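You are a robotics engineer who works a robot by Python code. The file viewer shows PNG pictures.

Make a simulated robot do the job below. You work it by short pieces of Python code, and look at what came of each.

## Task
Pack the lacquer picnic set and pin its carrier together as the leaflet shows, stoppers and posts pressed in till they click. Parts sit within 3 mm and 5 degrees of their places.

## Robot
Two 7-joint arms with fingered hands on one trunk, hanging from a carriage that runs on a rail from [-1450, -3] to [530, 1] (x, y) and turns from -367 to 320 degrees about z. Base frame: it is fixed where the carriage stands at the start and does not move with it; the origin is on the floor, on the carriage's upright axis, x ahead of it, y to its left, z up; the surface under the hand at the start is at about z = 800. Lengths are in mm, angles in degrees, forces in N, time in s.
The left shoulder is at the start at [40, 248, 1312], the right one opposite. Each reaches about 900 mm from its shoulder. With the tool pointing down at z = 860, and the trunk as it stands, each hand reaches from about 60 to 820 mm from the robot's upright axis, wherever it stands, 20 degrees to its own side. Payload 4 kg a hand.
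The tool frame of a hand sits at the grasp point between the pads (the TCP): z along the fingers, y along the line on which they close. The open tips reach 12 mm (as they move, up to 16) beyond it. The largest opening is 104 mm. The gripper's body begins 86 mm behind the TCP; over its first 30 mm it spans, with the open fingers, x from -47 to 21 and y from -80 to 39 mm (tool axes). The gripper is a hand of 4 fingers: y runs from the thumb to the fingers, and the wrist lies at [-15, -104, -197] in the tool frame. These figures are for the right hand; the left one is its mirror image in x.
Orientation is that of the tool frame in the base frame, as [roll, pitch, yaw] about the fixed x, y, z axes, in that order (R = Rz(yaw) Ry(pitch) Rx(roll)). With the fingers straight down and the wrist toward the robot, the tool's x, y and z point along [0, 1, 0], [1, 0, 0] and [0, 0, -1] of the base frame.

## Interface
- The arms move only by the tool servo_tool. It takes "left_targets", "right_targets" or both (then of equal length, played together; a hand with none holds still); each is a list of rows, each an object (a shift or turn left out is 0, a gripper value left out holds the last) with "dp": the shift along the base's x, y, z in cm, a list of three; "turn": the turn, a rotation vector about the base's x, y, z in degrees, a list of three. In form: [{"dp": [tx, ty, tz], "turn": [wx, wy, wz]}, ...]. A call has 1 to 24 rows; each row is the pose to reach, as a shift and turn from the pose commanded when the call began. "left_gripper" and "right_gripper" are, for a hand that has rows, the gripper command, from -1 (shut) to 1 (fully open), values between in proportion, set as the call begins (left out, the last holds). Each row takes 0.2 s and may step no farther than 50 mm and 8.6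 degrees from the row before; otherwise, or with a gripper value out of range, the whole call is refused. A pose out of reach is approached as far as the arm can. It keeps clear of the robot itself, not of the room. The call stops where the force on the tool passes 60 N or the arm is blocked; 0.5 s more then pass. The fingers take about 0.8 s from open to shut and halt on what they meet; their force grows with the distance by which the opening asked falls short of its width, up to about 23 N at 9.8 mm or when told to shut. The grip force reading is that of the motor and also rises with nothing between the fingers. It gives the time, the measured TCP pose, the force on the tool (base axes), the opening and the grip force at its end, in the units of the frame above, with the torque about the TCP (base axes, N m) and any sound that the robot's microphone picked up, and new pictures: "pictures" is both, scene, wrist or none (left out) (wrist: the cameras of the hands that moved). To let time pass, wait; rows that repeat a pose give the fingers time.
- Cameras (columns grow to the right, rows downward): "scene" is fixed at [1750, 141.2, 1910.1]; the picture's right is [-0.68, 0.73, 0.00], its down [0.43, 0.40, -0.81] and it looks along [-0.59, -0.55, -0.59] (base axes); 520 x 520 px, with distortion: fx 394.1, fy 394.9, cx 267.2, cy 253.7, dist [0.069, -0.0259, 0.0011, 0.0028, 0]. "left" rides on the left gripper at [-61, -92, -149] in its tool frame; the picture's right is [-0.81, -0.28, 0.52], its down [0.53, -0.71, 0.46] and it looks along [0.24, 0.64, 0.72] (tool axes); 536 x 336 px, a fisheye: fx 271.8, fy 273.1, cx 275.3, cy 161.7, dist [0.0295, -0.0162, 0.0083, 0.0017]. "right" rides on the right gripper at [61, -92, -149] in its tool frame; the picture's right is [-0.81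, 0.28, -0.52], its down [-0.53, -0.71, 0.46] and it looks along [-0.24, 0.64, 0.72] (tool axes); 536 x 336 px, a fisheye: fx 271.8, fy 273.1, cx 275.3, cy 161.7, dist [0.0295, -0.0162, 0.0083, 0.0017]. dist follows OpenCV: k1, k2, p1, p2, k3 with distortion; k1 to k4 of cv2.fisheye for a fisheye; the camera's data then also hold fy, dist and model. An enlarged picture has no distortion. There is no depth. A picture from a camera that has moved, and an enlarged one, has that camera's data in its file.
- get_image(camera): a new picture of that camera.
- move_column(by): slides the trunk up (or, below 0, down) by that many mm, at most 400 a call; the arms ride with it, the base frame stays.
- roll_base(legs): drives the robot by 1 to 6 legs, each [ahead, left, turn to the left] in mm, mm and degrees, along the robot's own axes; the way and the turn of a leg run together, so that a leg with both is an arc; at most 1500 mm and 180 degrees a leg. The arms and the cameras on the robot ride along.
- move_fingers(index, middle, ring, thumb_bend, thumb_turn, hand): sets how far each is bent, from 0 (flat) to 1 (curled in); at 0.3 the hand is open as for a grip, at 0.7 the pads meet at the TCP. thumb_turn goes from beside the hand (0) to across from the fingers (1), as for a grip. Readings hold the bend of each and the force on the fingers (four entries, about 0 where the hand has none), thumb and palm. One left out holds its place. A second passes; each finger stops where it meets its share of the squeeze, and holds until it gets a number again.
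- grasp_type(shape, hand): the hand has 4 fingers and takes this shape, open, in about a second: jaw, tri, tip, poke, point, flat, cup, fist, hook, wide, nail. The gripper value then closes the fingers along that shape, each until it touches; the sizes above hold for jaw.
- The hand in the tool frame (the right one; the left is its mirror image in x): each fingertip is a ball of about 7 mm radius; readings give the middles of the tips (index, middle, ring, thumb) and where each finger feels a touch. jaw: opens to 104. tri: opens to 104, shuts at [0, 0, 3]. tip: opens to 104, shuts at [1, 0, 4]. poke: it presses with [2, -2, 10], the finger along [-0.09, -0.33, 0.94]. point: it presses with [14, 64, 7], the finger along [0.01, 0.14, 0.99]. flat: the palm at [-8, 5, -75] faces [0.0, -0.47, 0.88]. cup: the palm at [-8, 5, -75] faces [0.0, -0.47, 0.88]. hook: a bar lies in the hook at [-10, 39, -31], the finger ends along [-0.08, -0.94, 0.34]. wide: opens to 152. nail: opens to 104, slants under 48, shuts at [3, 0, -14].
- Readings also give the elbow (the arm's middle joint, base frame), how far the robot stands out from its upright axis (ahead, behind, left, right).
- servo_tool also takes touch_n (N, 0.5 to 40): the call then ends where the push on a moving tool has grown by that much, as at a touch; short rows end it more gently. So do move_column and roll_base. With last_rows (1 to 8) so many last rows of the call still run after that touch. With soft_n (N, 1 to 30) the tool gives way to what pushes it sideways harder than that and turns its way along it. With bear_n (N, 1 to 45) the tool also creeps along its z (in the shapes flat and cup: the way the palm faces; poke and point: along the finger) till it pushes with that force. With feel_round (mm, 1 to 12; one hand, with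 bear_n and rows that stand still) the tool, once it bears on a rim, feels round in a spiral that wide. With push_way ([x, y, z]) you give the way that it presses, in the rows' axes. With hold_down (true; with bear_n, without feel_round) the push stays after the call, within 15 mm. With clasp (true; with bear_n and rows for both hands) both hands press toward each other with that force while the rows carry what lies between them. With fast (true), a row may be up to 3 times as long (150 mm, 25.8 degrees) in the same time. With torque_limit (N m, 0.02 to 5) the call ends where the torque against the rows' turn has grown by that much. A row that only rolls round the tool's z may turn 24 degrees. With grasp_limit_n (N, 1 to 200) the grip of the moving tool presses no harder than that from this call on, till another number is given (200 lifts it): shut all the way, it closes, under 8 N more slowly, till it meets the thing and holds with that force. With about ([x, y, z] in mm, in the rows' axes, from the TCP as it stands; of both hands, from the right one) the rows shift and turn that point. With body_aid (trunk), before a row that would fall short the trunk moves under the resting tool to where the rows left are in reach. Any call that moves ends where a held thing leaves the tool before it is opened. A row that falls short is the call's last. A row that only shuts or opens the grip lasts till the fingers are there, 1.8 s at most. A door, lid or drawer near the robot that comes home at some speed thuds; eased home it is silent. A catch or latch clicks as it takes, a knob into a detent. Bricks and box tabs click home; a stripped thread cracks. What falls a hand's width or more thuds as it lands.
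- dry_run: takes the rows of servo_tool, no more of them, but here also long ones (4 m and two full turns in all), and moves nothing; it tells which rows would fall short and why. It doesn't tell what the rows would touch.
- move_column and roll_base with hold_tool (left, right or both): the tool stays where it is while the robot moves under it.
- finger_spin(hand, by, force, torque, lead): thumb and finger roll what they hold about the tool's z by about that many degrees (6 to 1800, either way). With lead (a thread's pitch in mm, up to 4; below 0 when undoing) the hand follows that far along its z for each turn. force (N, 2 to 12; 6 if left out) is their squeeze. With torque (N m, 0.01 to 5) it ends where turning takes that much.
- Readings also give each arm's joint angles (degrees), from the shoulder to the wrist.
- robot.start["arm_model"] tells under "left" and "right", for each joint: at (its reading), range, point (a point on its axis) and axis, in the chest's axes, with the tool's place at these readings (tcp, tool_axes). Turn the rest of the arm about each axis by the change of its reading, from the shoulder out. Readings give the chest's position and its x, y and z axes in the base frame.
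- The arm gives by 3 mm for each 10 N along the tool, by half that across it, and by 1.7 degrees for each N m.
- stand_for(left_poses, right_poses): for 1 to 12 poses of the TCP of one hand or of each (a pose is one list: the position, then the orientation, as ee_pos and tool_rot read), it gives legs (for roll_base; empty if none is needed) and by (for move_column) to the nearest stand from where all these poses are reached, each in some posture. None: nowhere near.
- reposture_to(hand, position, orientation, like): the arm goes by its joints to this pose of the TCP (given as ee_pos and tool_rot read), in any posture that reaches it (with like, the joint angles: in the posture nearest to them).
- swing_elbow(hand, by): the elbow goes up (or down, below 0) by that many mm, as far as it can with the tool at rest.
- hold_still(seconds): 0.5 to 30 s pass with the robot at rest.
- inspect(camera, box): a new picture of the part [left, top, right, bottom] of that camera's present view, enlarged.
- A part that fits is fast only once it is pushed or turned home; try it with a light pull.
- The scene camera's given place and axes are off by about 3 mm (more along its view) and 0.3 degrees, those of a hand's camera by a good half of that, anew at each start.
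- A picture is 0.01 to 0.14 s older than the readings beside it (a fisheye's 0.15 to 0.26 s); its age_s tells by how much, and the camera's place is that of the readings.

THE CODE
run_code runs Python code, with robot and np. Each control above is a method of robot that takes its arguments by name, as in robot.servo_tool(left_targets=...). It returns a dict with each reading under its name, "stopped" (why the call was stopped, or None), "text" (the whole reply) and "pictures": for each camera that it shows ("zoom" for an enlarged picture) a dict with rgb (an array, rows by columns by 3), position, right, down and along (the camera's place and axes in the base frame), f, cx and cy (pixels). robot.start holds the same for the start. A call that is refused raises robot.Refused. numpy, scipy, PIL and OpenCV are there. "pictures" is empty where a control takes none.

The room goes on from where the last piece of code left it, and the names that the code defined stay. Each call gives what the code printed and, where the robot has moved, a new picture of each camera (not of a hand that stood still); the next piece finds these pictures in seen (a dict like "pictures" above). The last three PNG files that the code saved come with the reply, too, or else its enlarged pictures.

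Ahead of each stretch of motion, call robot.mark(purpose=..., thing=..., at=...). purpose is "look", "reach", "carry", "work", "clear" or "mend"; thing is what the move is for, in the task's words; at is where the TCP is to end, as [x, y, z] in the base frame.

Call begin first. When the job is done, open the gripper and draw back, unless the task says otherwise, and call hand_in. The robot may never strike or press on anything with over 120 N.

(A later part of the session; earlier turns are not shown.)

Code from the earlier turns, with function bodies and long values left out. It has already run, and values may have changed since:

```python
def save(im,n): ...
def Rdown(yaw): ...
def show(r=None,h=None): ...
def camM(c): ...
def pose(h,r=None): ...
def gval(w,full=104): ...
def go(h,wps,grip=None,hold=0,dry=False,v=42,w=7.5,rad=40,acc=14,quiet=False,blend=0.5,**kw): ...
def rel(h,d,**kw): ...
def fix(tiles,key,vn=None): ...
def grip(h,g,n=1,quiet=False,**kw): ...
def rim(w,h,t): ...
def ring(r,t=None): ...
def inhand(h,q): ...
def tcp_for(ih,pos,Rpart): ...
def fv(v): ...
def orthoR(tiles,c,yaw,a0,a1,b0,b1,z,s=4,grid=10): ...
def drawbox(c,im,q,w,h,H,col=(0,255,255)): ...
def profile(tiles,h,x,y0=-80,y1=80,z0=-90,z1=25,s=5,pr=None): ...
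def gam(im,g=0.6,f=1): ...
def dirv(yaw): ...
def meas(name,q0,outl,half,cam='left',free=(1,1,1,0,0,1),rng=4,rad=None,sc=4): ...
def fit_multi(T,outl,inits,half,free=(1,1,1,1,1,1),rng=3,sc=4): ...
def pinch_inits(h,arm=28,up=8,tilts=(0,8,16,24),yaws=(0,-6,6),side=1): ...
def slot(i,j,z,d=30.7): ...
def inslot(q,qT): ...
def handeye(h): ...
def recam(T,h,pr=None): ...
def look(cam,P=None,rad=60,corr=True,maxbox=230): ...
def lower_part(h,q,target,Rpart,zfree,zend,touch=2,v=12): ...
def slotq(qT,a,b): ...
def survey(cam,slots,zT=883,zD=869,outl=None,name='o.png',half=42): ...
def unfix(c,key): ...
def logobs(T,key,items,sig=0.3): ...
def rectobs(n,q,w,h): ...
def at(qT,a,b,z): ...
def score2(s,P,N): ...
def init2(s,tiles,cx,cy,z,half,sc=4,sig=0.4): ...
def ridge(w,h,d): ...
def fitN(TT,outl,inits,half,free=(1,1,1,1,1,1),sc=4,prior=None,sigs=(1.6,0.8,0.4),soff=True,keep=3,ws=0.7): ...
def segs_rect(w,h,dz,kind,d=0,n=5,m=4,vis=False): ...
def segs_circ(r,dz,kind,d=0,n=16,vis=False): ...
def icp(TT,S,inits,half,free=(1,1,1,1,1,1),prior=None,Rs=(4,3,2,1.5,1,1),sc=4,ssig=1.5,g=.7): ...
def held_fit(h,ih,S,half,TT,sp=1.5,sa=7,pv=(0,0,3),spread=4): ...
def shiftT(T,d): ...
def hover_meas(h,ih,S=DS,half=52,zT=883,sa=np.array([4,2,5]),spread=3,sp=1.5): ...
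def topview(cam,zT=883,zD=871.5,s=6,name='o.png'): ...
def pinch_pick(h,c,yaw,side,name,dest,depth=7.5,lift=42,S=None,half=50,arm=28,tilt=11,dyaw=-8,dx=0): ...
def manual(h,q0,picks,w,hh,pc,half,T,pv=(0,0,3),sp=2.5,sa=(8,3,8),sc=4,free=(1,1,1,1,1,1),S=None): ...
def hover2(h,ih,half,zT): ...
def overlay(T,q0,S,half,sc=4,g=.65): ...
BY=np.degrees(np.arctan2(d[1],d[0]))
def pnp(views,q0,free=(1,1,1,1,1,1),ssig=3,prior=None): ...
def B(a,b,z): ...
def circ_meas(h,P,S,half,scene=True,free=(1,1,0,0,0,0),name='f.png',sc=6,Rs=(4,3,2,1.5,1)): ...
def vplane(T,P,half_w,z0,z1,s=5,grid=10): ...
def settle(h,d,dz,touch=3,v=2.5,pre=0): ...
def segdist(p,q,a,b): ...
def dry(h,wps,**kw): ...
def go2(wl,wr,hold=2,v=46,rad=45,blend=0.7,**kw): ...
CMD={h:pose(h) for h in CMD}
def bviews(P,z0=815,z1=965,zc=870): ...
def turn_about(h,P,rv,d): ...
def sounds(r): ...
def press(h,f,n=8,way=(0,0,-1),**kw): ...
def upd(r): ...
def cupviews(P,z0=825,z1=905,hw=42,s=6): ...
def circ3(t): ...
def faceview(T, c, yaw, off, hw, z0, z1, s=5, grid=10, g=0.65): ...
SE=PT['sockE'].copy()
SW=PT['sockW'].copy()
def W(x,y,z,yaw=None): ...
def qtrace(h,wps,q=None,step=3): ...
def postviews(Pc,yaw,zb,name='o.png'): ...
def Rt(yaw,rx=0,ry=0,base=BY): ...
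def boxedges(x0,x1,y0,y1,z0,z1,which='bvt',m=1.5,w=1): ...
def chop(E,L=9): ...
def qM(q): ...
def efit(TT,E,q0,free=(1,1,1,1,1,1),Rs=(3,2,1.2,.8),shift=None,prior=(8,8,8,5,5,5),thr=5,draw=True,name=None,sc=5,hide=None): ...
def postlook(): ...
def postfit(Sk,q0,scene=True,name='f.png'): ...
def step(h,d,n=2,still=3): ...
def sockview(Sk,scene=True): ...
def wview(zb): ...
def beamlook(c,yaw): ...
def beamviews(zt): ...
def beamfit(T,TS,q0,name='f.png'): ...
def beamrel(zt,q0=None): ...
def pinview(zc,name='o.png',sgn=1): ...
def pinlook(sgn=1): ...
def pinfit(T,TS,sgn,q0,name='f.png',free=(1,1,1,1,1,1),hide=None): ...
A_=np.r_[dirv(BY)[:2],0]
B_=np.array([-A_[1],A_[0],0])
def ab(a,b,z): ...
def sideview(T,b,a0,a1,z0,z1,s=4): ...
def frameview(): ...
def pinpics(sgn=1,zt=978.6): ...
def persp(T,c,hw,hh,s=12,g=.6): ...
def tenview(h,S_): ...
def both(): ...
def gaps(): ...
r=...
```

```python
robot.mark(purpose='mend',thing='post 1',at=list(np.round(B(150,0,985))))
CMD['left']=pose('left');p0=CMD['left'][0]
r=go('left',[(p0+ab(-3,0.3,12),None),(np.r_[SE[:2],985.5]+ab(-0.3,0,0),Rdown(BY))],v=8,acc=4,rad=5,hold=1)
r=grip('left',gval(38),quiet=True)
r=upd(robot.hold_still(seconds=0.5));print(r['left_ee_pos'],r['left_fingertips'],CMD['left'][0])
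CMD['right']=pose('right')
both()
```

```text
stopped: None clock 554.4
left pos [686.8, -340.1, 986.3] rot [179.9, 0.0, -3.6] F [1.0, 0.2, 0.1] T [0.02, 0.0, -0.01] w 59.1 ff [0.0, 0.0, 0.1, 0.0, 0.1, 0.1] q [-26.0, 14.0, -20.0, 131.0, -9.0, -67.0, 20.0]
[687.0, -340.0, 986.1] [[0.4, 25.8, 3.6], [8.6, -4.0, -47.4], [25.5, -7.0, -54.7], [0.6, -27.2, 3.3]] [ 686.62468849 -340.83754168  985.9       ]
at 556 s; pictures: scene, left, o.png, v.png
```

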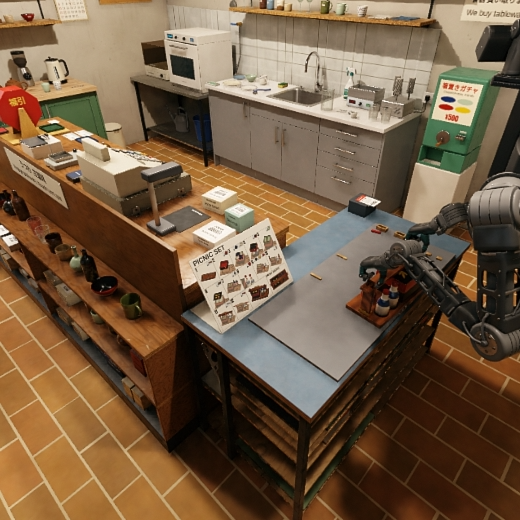

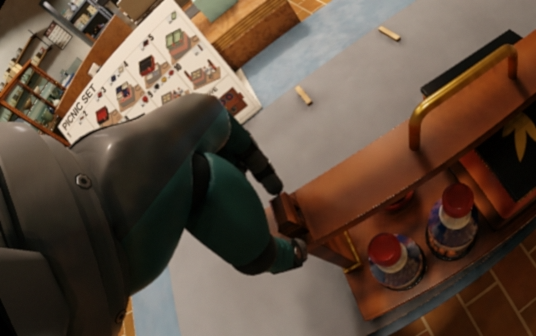

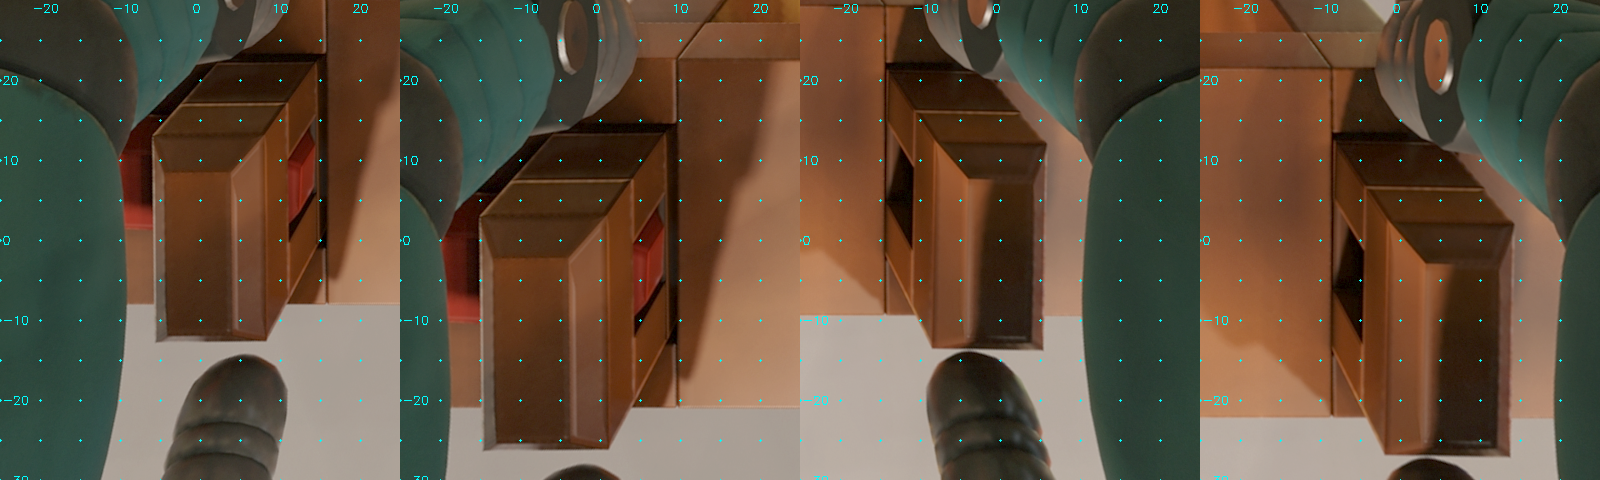

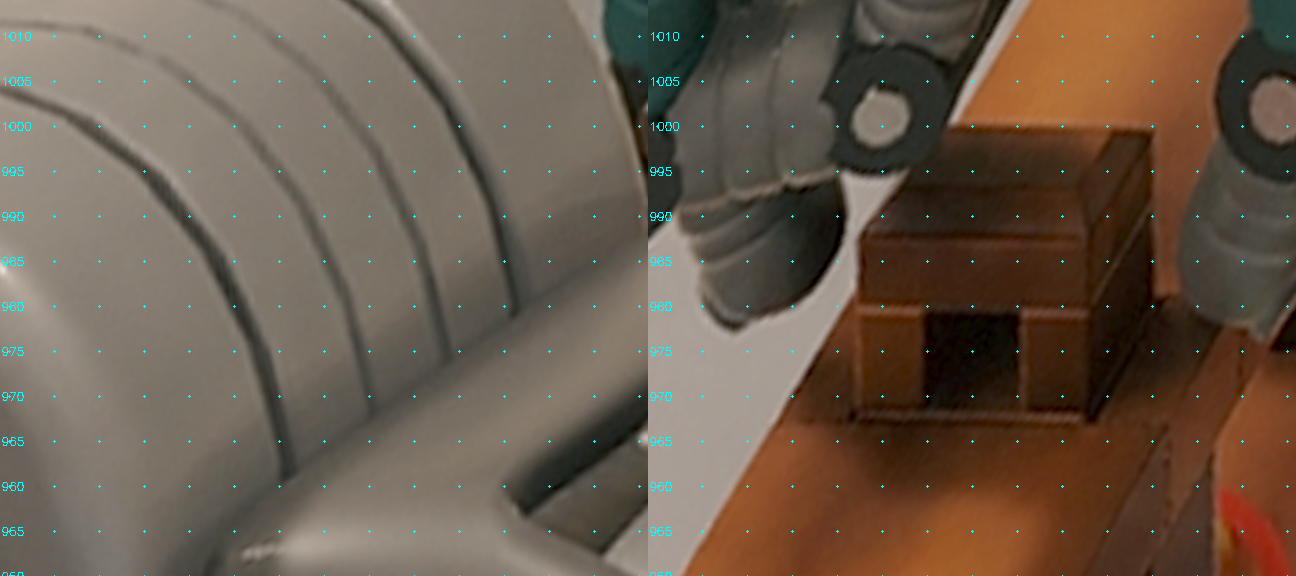

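```python
st=[{'dp':[0,0,0]}]
r=upd(robot.servo_tool(left_targets=st,right_targets=st,left_gripper=-1,right_gripper=-1,grasp_limit_n=20))
r=upd(robot.servo_tool(left_targets=st*2,right_targets=st*2,left_gripper=-1,right_gripper=-1));show(r)
z0={h:r[h+'_ee_pos'] for h in ('left','right')}
if all(r[h+'_touch'][0] and r[h+'_touch'][3] and r[h+'_grip_force']>15 for h in z0):
    zs=[2.5,5.5,8.5,10.5,10.5,10.5,8.5,6,3.8,2.3,2.3]
    def rws(da): return [{'dp':list(ab(da*max(0,i-5)/5,0,z)/10)} for i,z in enumerate(zs)]
    r=upd(robot.servo_tool(left_targets=rws(-0.2),right_targets=rws(-0.8)))
    r=upd(robot.hold_still(seconds=0.5));show(r)
    for h in z0: CMD[h]=pose(h);print(h,np.round(np.array(r[h+'_ee_pos'])-z0[h],1),r[h+'_force'])
gaps()
```

```text
stopped: None clock 558.8
left pos [686.9, -340.3, 986.0] rot [180.0, 0.2, -3.7] F [-0.1, -0.3, -0.3] T [-0.04, -0.01, 0.03] w 19.4 ff [18.5, 0.0, 0.0, 0.0, 18.3, 0.0] q [-26.0, 14.0, -20.0, 131.0, -9.0, -67.0, 20.0]
right pos [386.2, -323.9, 982.1] rot [180.0, 0.5, -3.8] F [-0.7, 1.0, 0.6] T [-0.01, 0.0, 0.0] w 20.4 ff [17.7, 0.0, 0.1, 0.0, 17.7, 0.0] q [-3.0, 47.0, -53.0, 134.0, -12.0, -80.0, 73.0]
left_touch [[-0.8, 12.2, 4.5], None, None, [0.3, -14.4, 2.7]]
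right_touch [[0.1, 11.6, 3.8], None, None, [-0.6, -14.0, 3.1]]
stopped: None clock 561.7
left pos [685.4, -341.0, 989.0] rot [180.0, 0.2, -3.7] F [-1.2, -0.1, -2.5] T [0.01, 0.02, -0.01] w 19.4 ff [18.6, 0.1, 0.1, 0.0, 18.3, 0.0] q [-26.0, 13.0, -20.0, 132.0, -9.0, -68.0, 20.0]
right pos [385.5, -323.2, 985.3] rot [180.0, 0.5, -3.8] F [-0.2, 0.8, -1.4] T [-0.01, -0.02, -0.01] w 20.4 ff [17.6, 0.0, 0.0, 0.0, 17.7, 0.0] q [-3.0, 47.0, -53.0, 134.0, -11.0, -80.0, 72.0]
left_touch [[-0.4, 12.3, 4.3], None, None, [-0.3, -13.9, 2.0]]
right_touch [[0.9, 11.9, 4.6], None, None, [0.1, -14.3, 3.0]]
left [-1.5 -0.7  3. ] [-1.2, -0.1, -2.5]
right [-0.7  0.7  3.2] [-0.2, 0.8, -1.4]
at 562 s; pictures: scene, right, left, o.png
```

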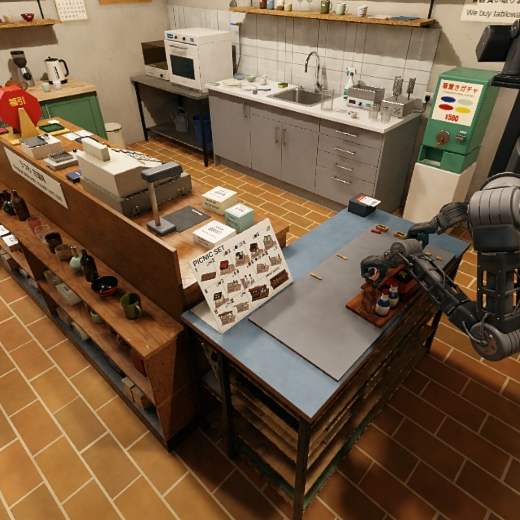

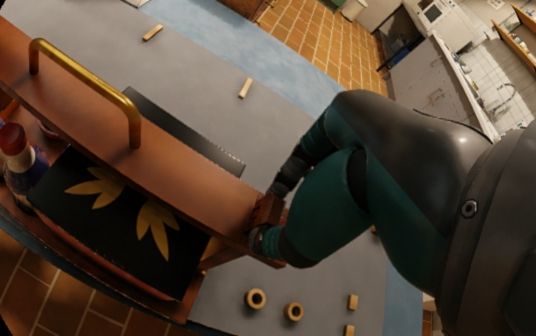

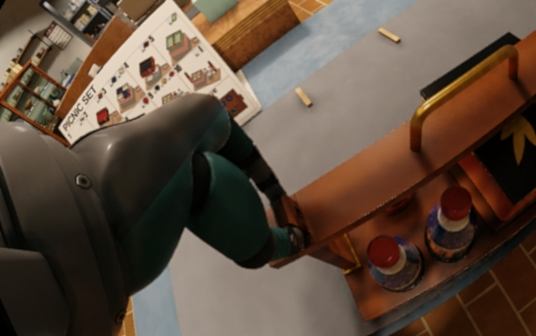

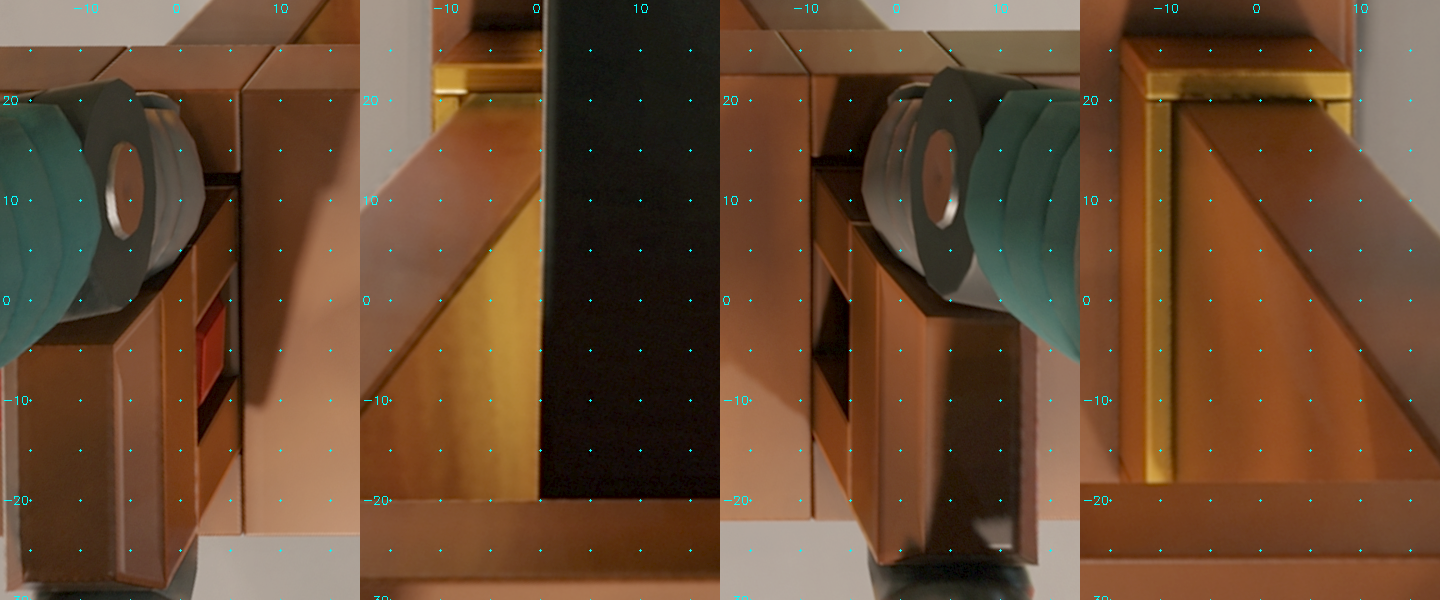

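```python
r=rel('left',ab(1.2,0.3,-1.5),v=0.8,acc=0.8,blend=1.0,quiet=True);print(r['left_ee_pos'],r['left_force'])
r=rel('left',ab(0.2,0,-6.5),v=0.8,acc=0.8,touch_n=7)
r=upd(robot.hold_still(seconds=0.5));print(r['left_force'],r['right_force'])
gaps()
```

```text
[688.1, -340.3, 986.5] [0.0, -0.6, -0.9]
HEARD snap
!! short by [-1.  -0.8  5.7] 0.0
stopped: stopped in row 9 (left hand): the force on the tool changed by as much as was asked; the commanded pose now lies on the row's line, as far along as the tool got clock 564.7
left pos [687.3, -341.1, 985.7] rot [180.0, 0.2, -3.7] F [0.7, -0.7, 1.6] T [-0.02, 0.02, 0.01] w 19.3 ff [20.1, 0.1, 0.0, 0.1, 19.0, 0.0] q [-26.0, 14.0, -20.0, 131.0, -9.0, -67.0, 20.0]
left_touch [[0.2, 12.1, 4.2], None, None, [0.0, -14.3, 2.5]]
right_touch [[-0.6, 12.6, 3.8], None, None, [0.0, -13.9, 2.5]]
[-1.0, -1.9, 0.0] [-0.3, -0.4, -1.9]
at 565 s; pictures: scene, left, o.png
```

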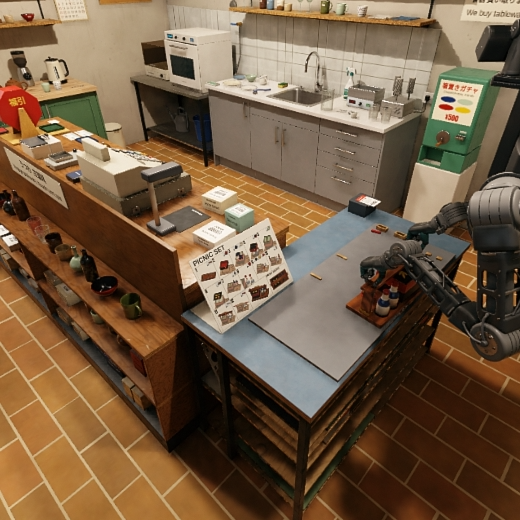

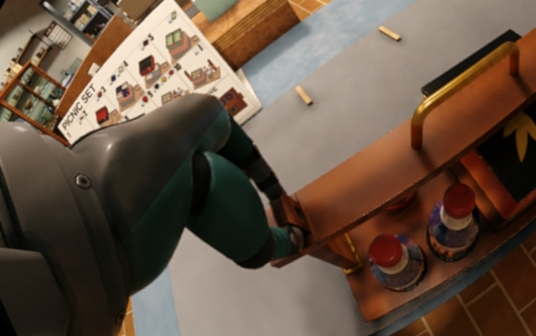

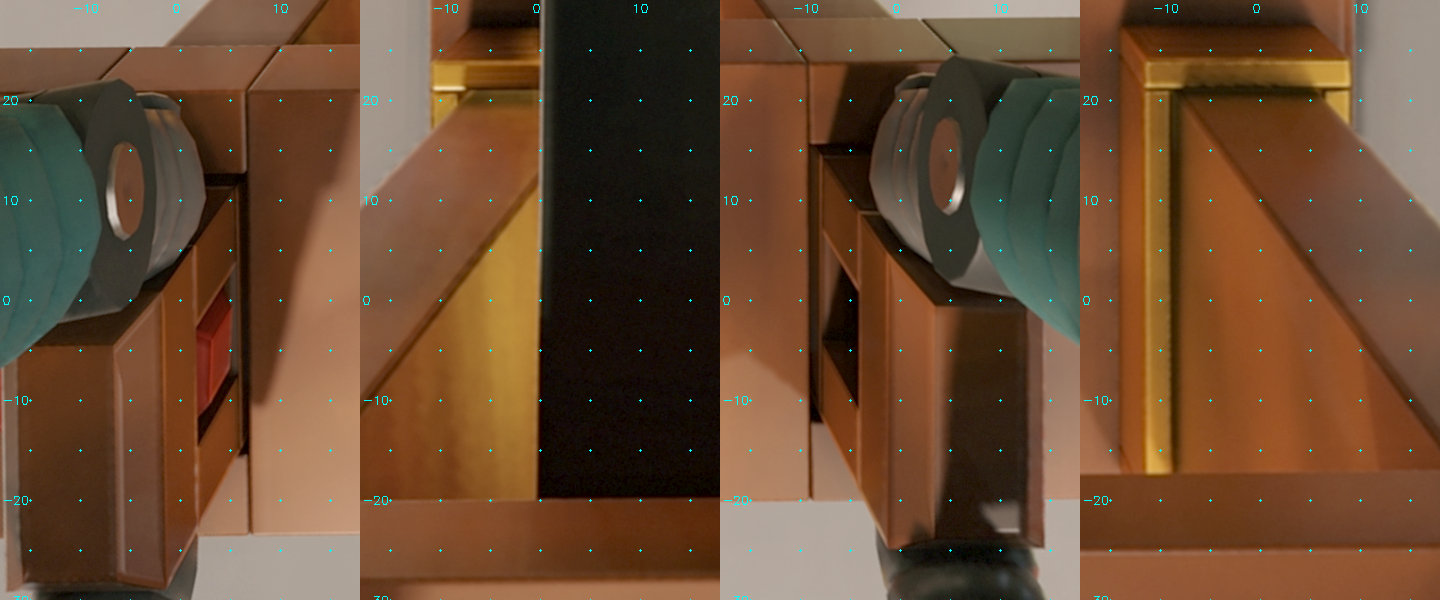

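```python
r=grip('left',gval(42),quiet=True);print(r['left_gripper_width'],r['left_finger forces'],r['left_force']);CMD['left']=pose('left')
if 'heard' not in r:
    robot.mark(purpose='mend',thing='post 2',at=list(np.round(B(-150,0,982))))
    r=rel('right',ab(0,0,-8),v=0.8,acc=0.8,touch_n=7)
    r=upd(robot.hold_still(seconds=0.5));print(r['right_force'])
gaps()
```

```text
41.6 [0.0, 0.1, 0.0, 0.0, 0.1, 0.0] [-0.4, 0.5, -0.4]
HEARD snap
!! short by [ 1.2 -0.7  5.5] 0.0
stopped: stopped in row 8 (right hand): the force on the tool changed by as much as was asked; the commanded pose now lies on the row's line, as far along as the tool got clock 568.5
right pos [386.7, -323.9, 982.8] rot [180.0, 0.5, -3.8] F [0.1, 0.8, 1.7] T [0.04, 0.0, 0.0] w 20.4 ff [17.7, 0.1, 0.1, 0.1, 18.5, 0.0] q [-3.0, 47.0, -53.0, 134.0, -12.0, -80.0, 72.0]
right_touch [[-0.4, 11.9, 3.9], None, None, [0.1, -14.3, 2.7]]
[0.9, 1.9, 0.4]
at 569 s; pictures: scene, left, o.png
```

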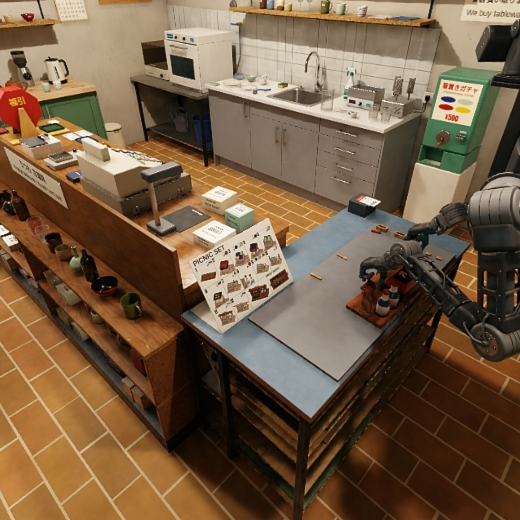

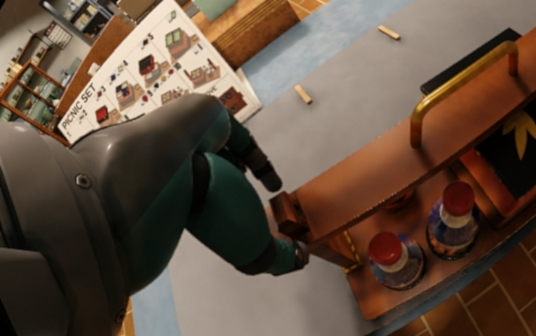

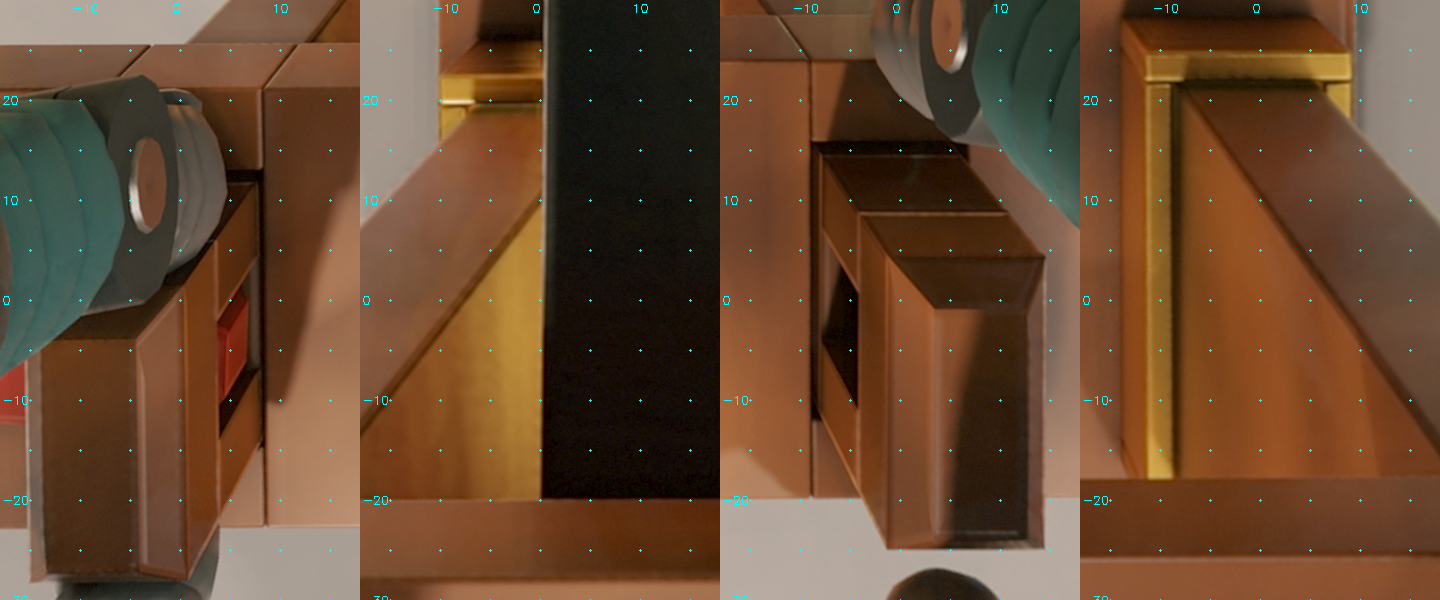

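```python
r=grip('right',gval(42),quiet=True);print(r['right_gripper_width'],r['right_finger forces'],r['right_force']);CMD['right']=pose('right')
if 'heard' not in r:
    robot.mark(purpose='reach',thing='pin 1',at=list(np.round(B(-208,1,984))))
    pl=CMD['left'][0];pr=CMD['right'][0]
    wl=[(pl+[0,0,42],None),W(800,-290,1020,-20),W(930,-200,950,-50),W(951,-189,910,-55)]
    wr=[(pr+ab(-15,0,3),None),(B(-211,0.5,984),Rdown(BY))]
    if dry('left',wl) and dry('right',wr):
        r=go2(wl,wr,hold=1,v=30,rad=15)
        r=grip('right',gval(0),grasp_limit_n=2)
        r=upd(robot.hold_still(seconds=0.5));print(r['right_ee_pos'],r['right_fingertips'])
        T,TS=pinpics()
```

```text
42.9 [0.1, 0.1, 0.0, 0.0, 0.0, 0.1] [-0.3, 0.2, -0.4]
stopped: None clock 573.6
left pos [951.0, -188.2, 907.6] rot [-179.9, -0.1, -55.1] F [-0.4, -0.7, -0.5] T [0.0, -0.04, 0.03] w 42.1 ff [0.1, 0.0, 0.1, 0.0, 0.0, 0.0] q [-53.0, 36.0, 24.0, 109.0, 85.0, -57.0, -85.0]
right pos [327.4, -317.0, 983.0] rot [179.7, -0.1, -3.8] F [0.1, 0.4, -0.5] T [0.01, -0.02, 0.01] w 42.9 ff [0.1, 0.0, 0.0, 0.1, 0.0, 0.1] q [-9.0, 60.0, -47.0, 137.0, -8.0, -71.0, 78.0]
stopped: None clock 575.7
right pos [327.3, -316.9, 983.1] rot [179.7, -0.1, -3.8] F [-0.5, 0.1, -0.5] T [-0.04, 0.02, 0.0] w 0.0 ff [0.0, 0.0, 0.0, 0.0, 0.0, 0.0] q [-9.0, 60.0, -47.0, 137.0, -8.0, -71.0, 78.0]
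 tips [[1.2, 5.4, 4.3], [-9.4, -4.7, -48.2], [-24.1, -6.8, -55.9], [-0.6, -8.8, 2.9]] gf 2.1
[327.3, -316.9, 983.1] [[1.3, 3.6, 4.6], [-8.5, -3.7, -49.9], [-25.4, -8.0, -57.9], [-0.6, -8.8, 2.9]]
[ 327.10148144 -317.31911997  983.3       ] [  6.  90. 152.]
at 576 s; pictures: scene, right, left, o.png
```

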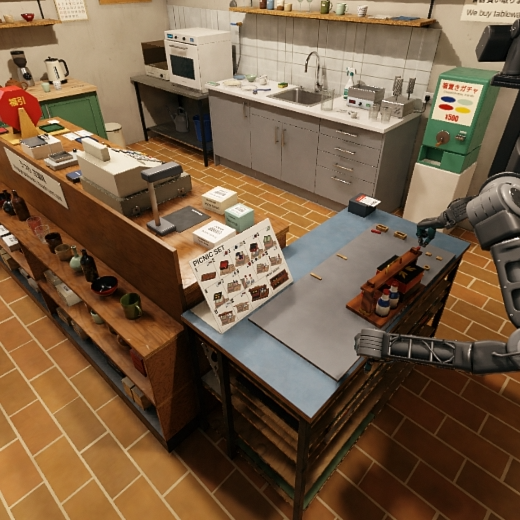

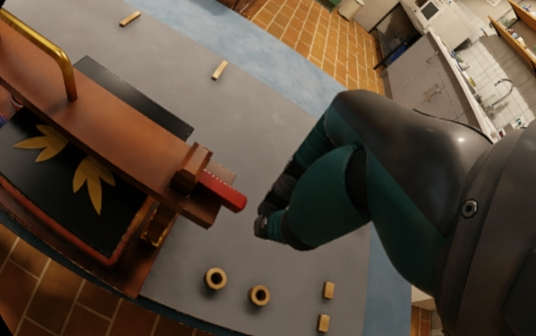

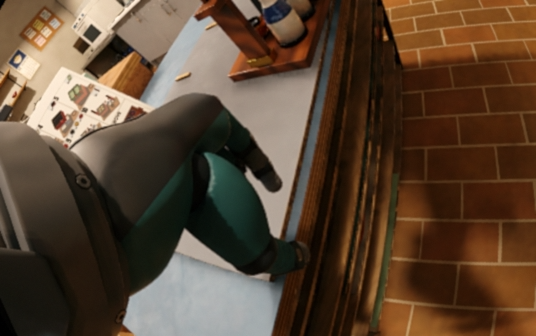

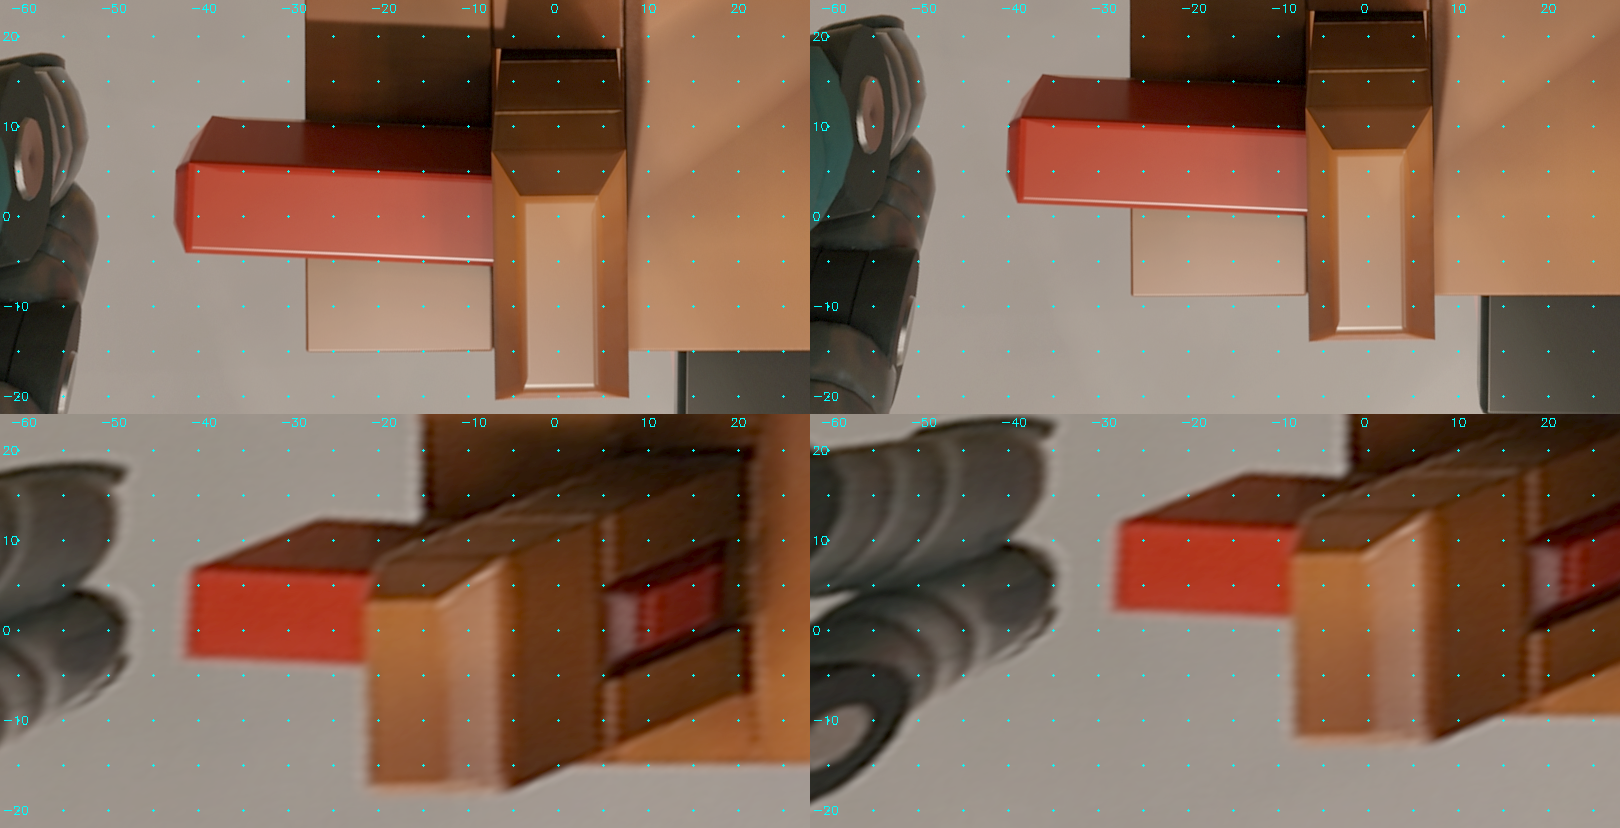

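```python
robot.mark(purpose='work',thing='pin 1',at=list(np.round(B(-181,-1,983))))
r=rel('right',ab(7,-1.0,-0.6),v=2.5,acc=2.5,blend=0.5,quiet=True)
r=rel('right',ab(15,-0.5,-0.3),v=1.3,acc=1.3,touch_n=1.3,blend=0.5)
r=upd(robot.hold_still(seconds=0.5));print(r['right_ee_pos'],r['right_force'])
T,TS=pinpics()
```

```text
HEARD pop
stopped: None clock 580.4
right pos [348.1, -320.7, 981.9] rot [179.7, 0.0, -3.8] F [-0.2, -0.1, -0.3] T [-0.03, -0.01, -0.02] w 0.0 ff [0.1, 0.0, 0.1, 0.0, 0.1, 0.0] q [-7.0, 54.0, -49.0, 136.0, -9.0, -74.0, 75.0]
[348.1, -320.7, 982.0] [-0.1, -0.1, -0.5]
[ 348.44964767 -320.61872307  981.775     ] [ 28.  87. 150.]
at 584 s; pictures: scene, right, o.png
```

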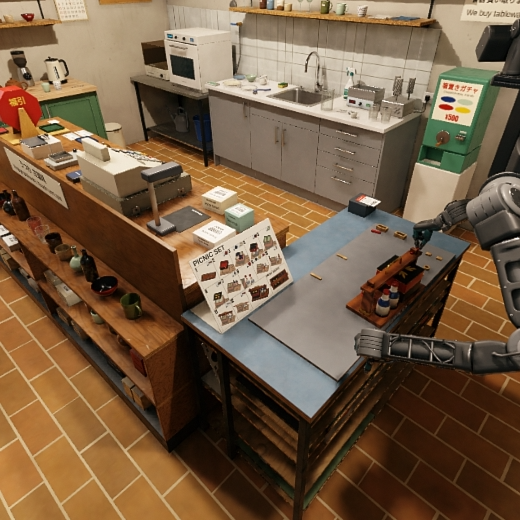

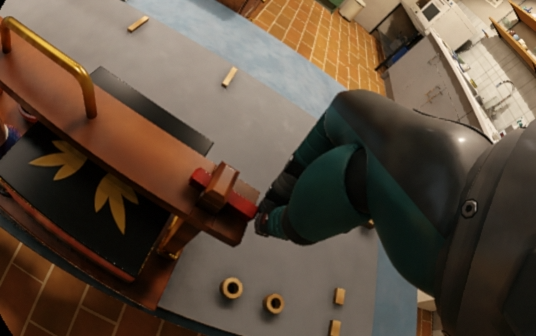

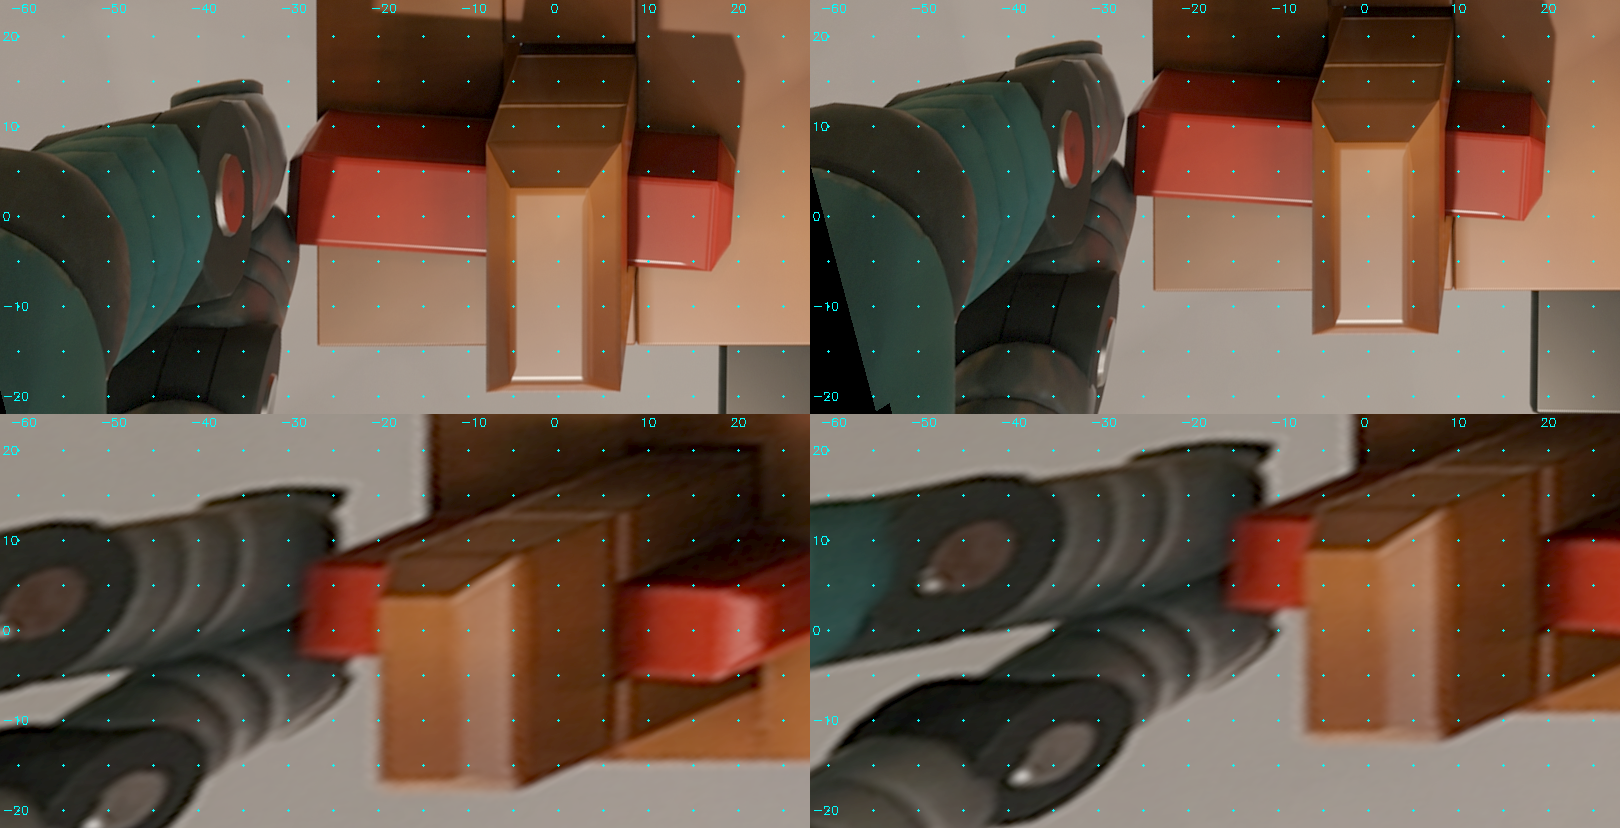

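```python
r=rel('right',ab(-0.5,-2.2,0.2),v=0.8,acc=0.8,blend=0.5,quiet=True)
r=rel('right',ab(3.0,0,0),v=0.8,acc=0.8,touch_n=1.3,blend=0.5)
r=upd(robot.hold_still(seconds=0.5));print(r['right_ee_pos'],r['right_force'])
def pinpics2(sgn=1,h='right'):
    S_=SW if sgn>0 else SE;c=np.r_[S_[:2],975]
    T=look(h,c,42,maxbox=110);TS=look('scene',c,42,maxbox=70)
    save(np.vstack([np.hstack([gam(orthoR(t,S_,BY,-45,45,-22,24,z,9,5)) for z in (978.6,987.5)]) for t in (T,TS)]),'o.png');print(CMD[h][0]);return T,TS
T,TS=pinpics2()
```

```text
stopped: None clock 588.4
right pos [351.0, -322.8, 981.6] rot [179.7, 0.0, -3.8] F [-0.1, -0.4, -0.4] T [0.02, -0.02, -0.04] w 0.0 ff [0.0, 0.1, 0.0, 0.1, 0.1, 0.0] q [-6.0, 54.0, -49.0, 135.0, -9.0, -74.0, 75.0]
[350.9, -322.9, 981.7] [0.9, -0.3, -0.7]
[ 350.79953366 -322.49125789  981.91875   ]
at 591 s; pictures: scene, o.png
```

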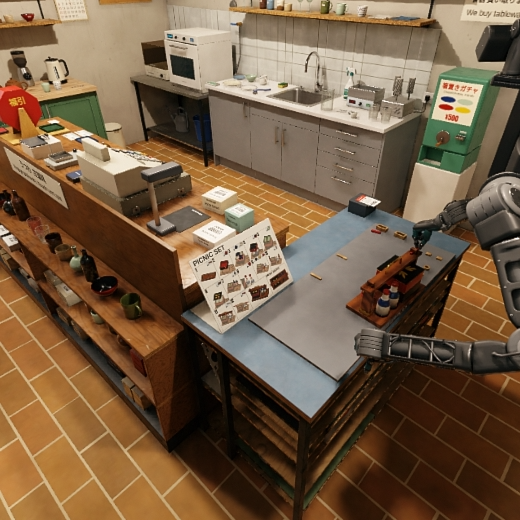

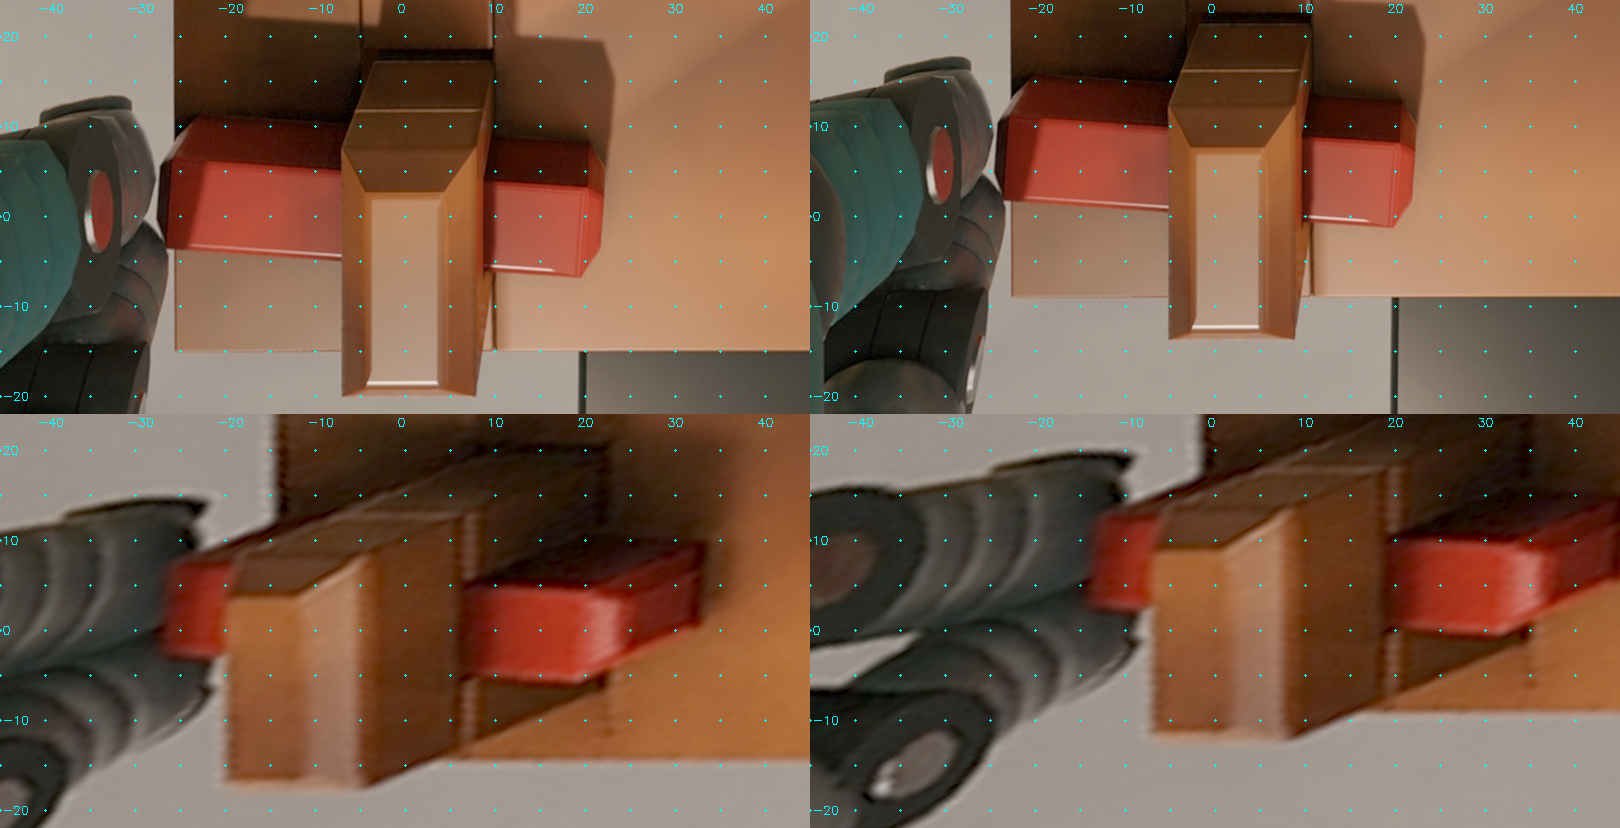

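```python
r=rel('right',ab(-1.5,0,0),v=1.5,acc=1.5,blend=0.5,quiet=True)
r=grip('right',gval(22),quiet=True)
r=rel('right',ab(15.5,0.3,0),v=4,acc=3,touch_n=1.5,blend=0.5)
r=upd(robot.hold_still(seconds=0.5));print(r['right_ee_pos'],r['right_force'],r['right_fingertips'])
T,TS=pinpics2()
```

```text
stopped: None clock 596.1
right pos [365.4, -325.0, 982.8] rot [179.7, 0.0, -3.7] F [-1.1, -0.3, 0.0] T [-0.01, 0.01, 0.0] w 20.8 ff [0.1, 0.0, 0.0, 0.0, 0.0, 0.0] q [-5.0, 51.0, -50.0, 135.0, -10.0, -76.0, 73.0]
[365.1, -324.8, 982.7] [-0.2, -0.5, 0.4] [[0.5, 17.4, 3.9], [-9.3, -3.8, -47.0], [-25.4, -7.1, -54.9], [0.3, -19.1, 3.0]]
[ 365.01943493 -324.49349424  981.8546875 ]
at 597 s; pictures: scene, right, o.png
```

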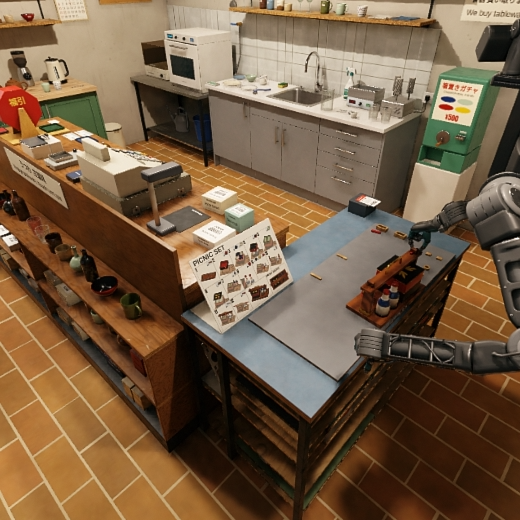

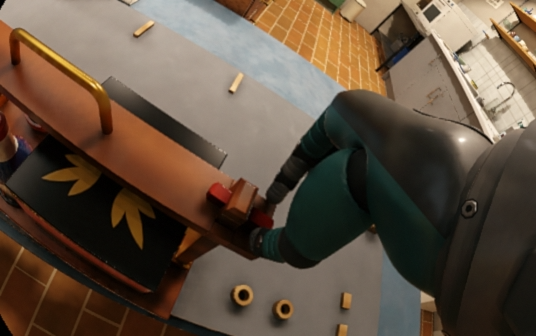

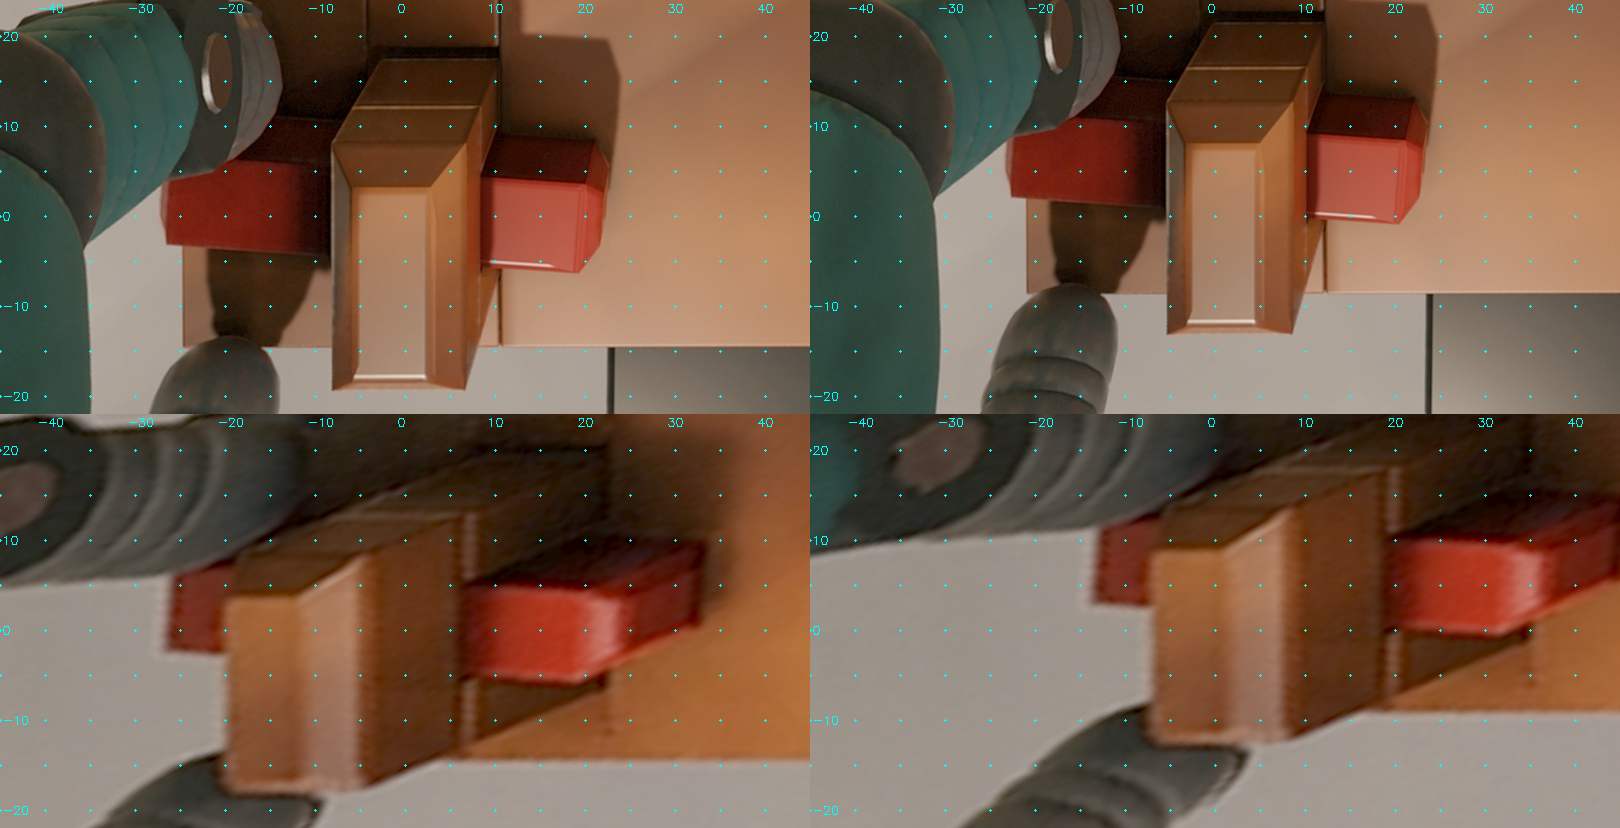

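```python
r=rel('right',ab(0,2.2,-0.8),v=0.9,acc=0.9,blend=0.5,hold=1,quiet=True)
r=upd(robot.hold_still(seconds=0.5));print(r['right_ee_pos'],r['right_force'])
T,TS=pinpics2();print((CMD['right'][0]-SW)@A_,(CMD['right'][0]-SW)@B_)
```

```text
[363.9, -321.1, 982.1] [1.5, -0.7, 0.0]
[ 364.579875   -321.69898671  981.62734375]
-22.559995995648155 -0.6930708914936421
at 598 s; pictures: scene, o.png
```

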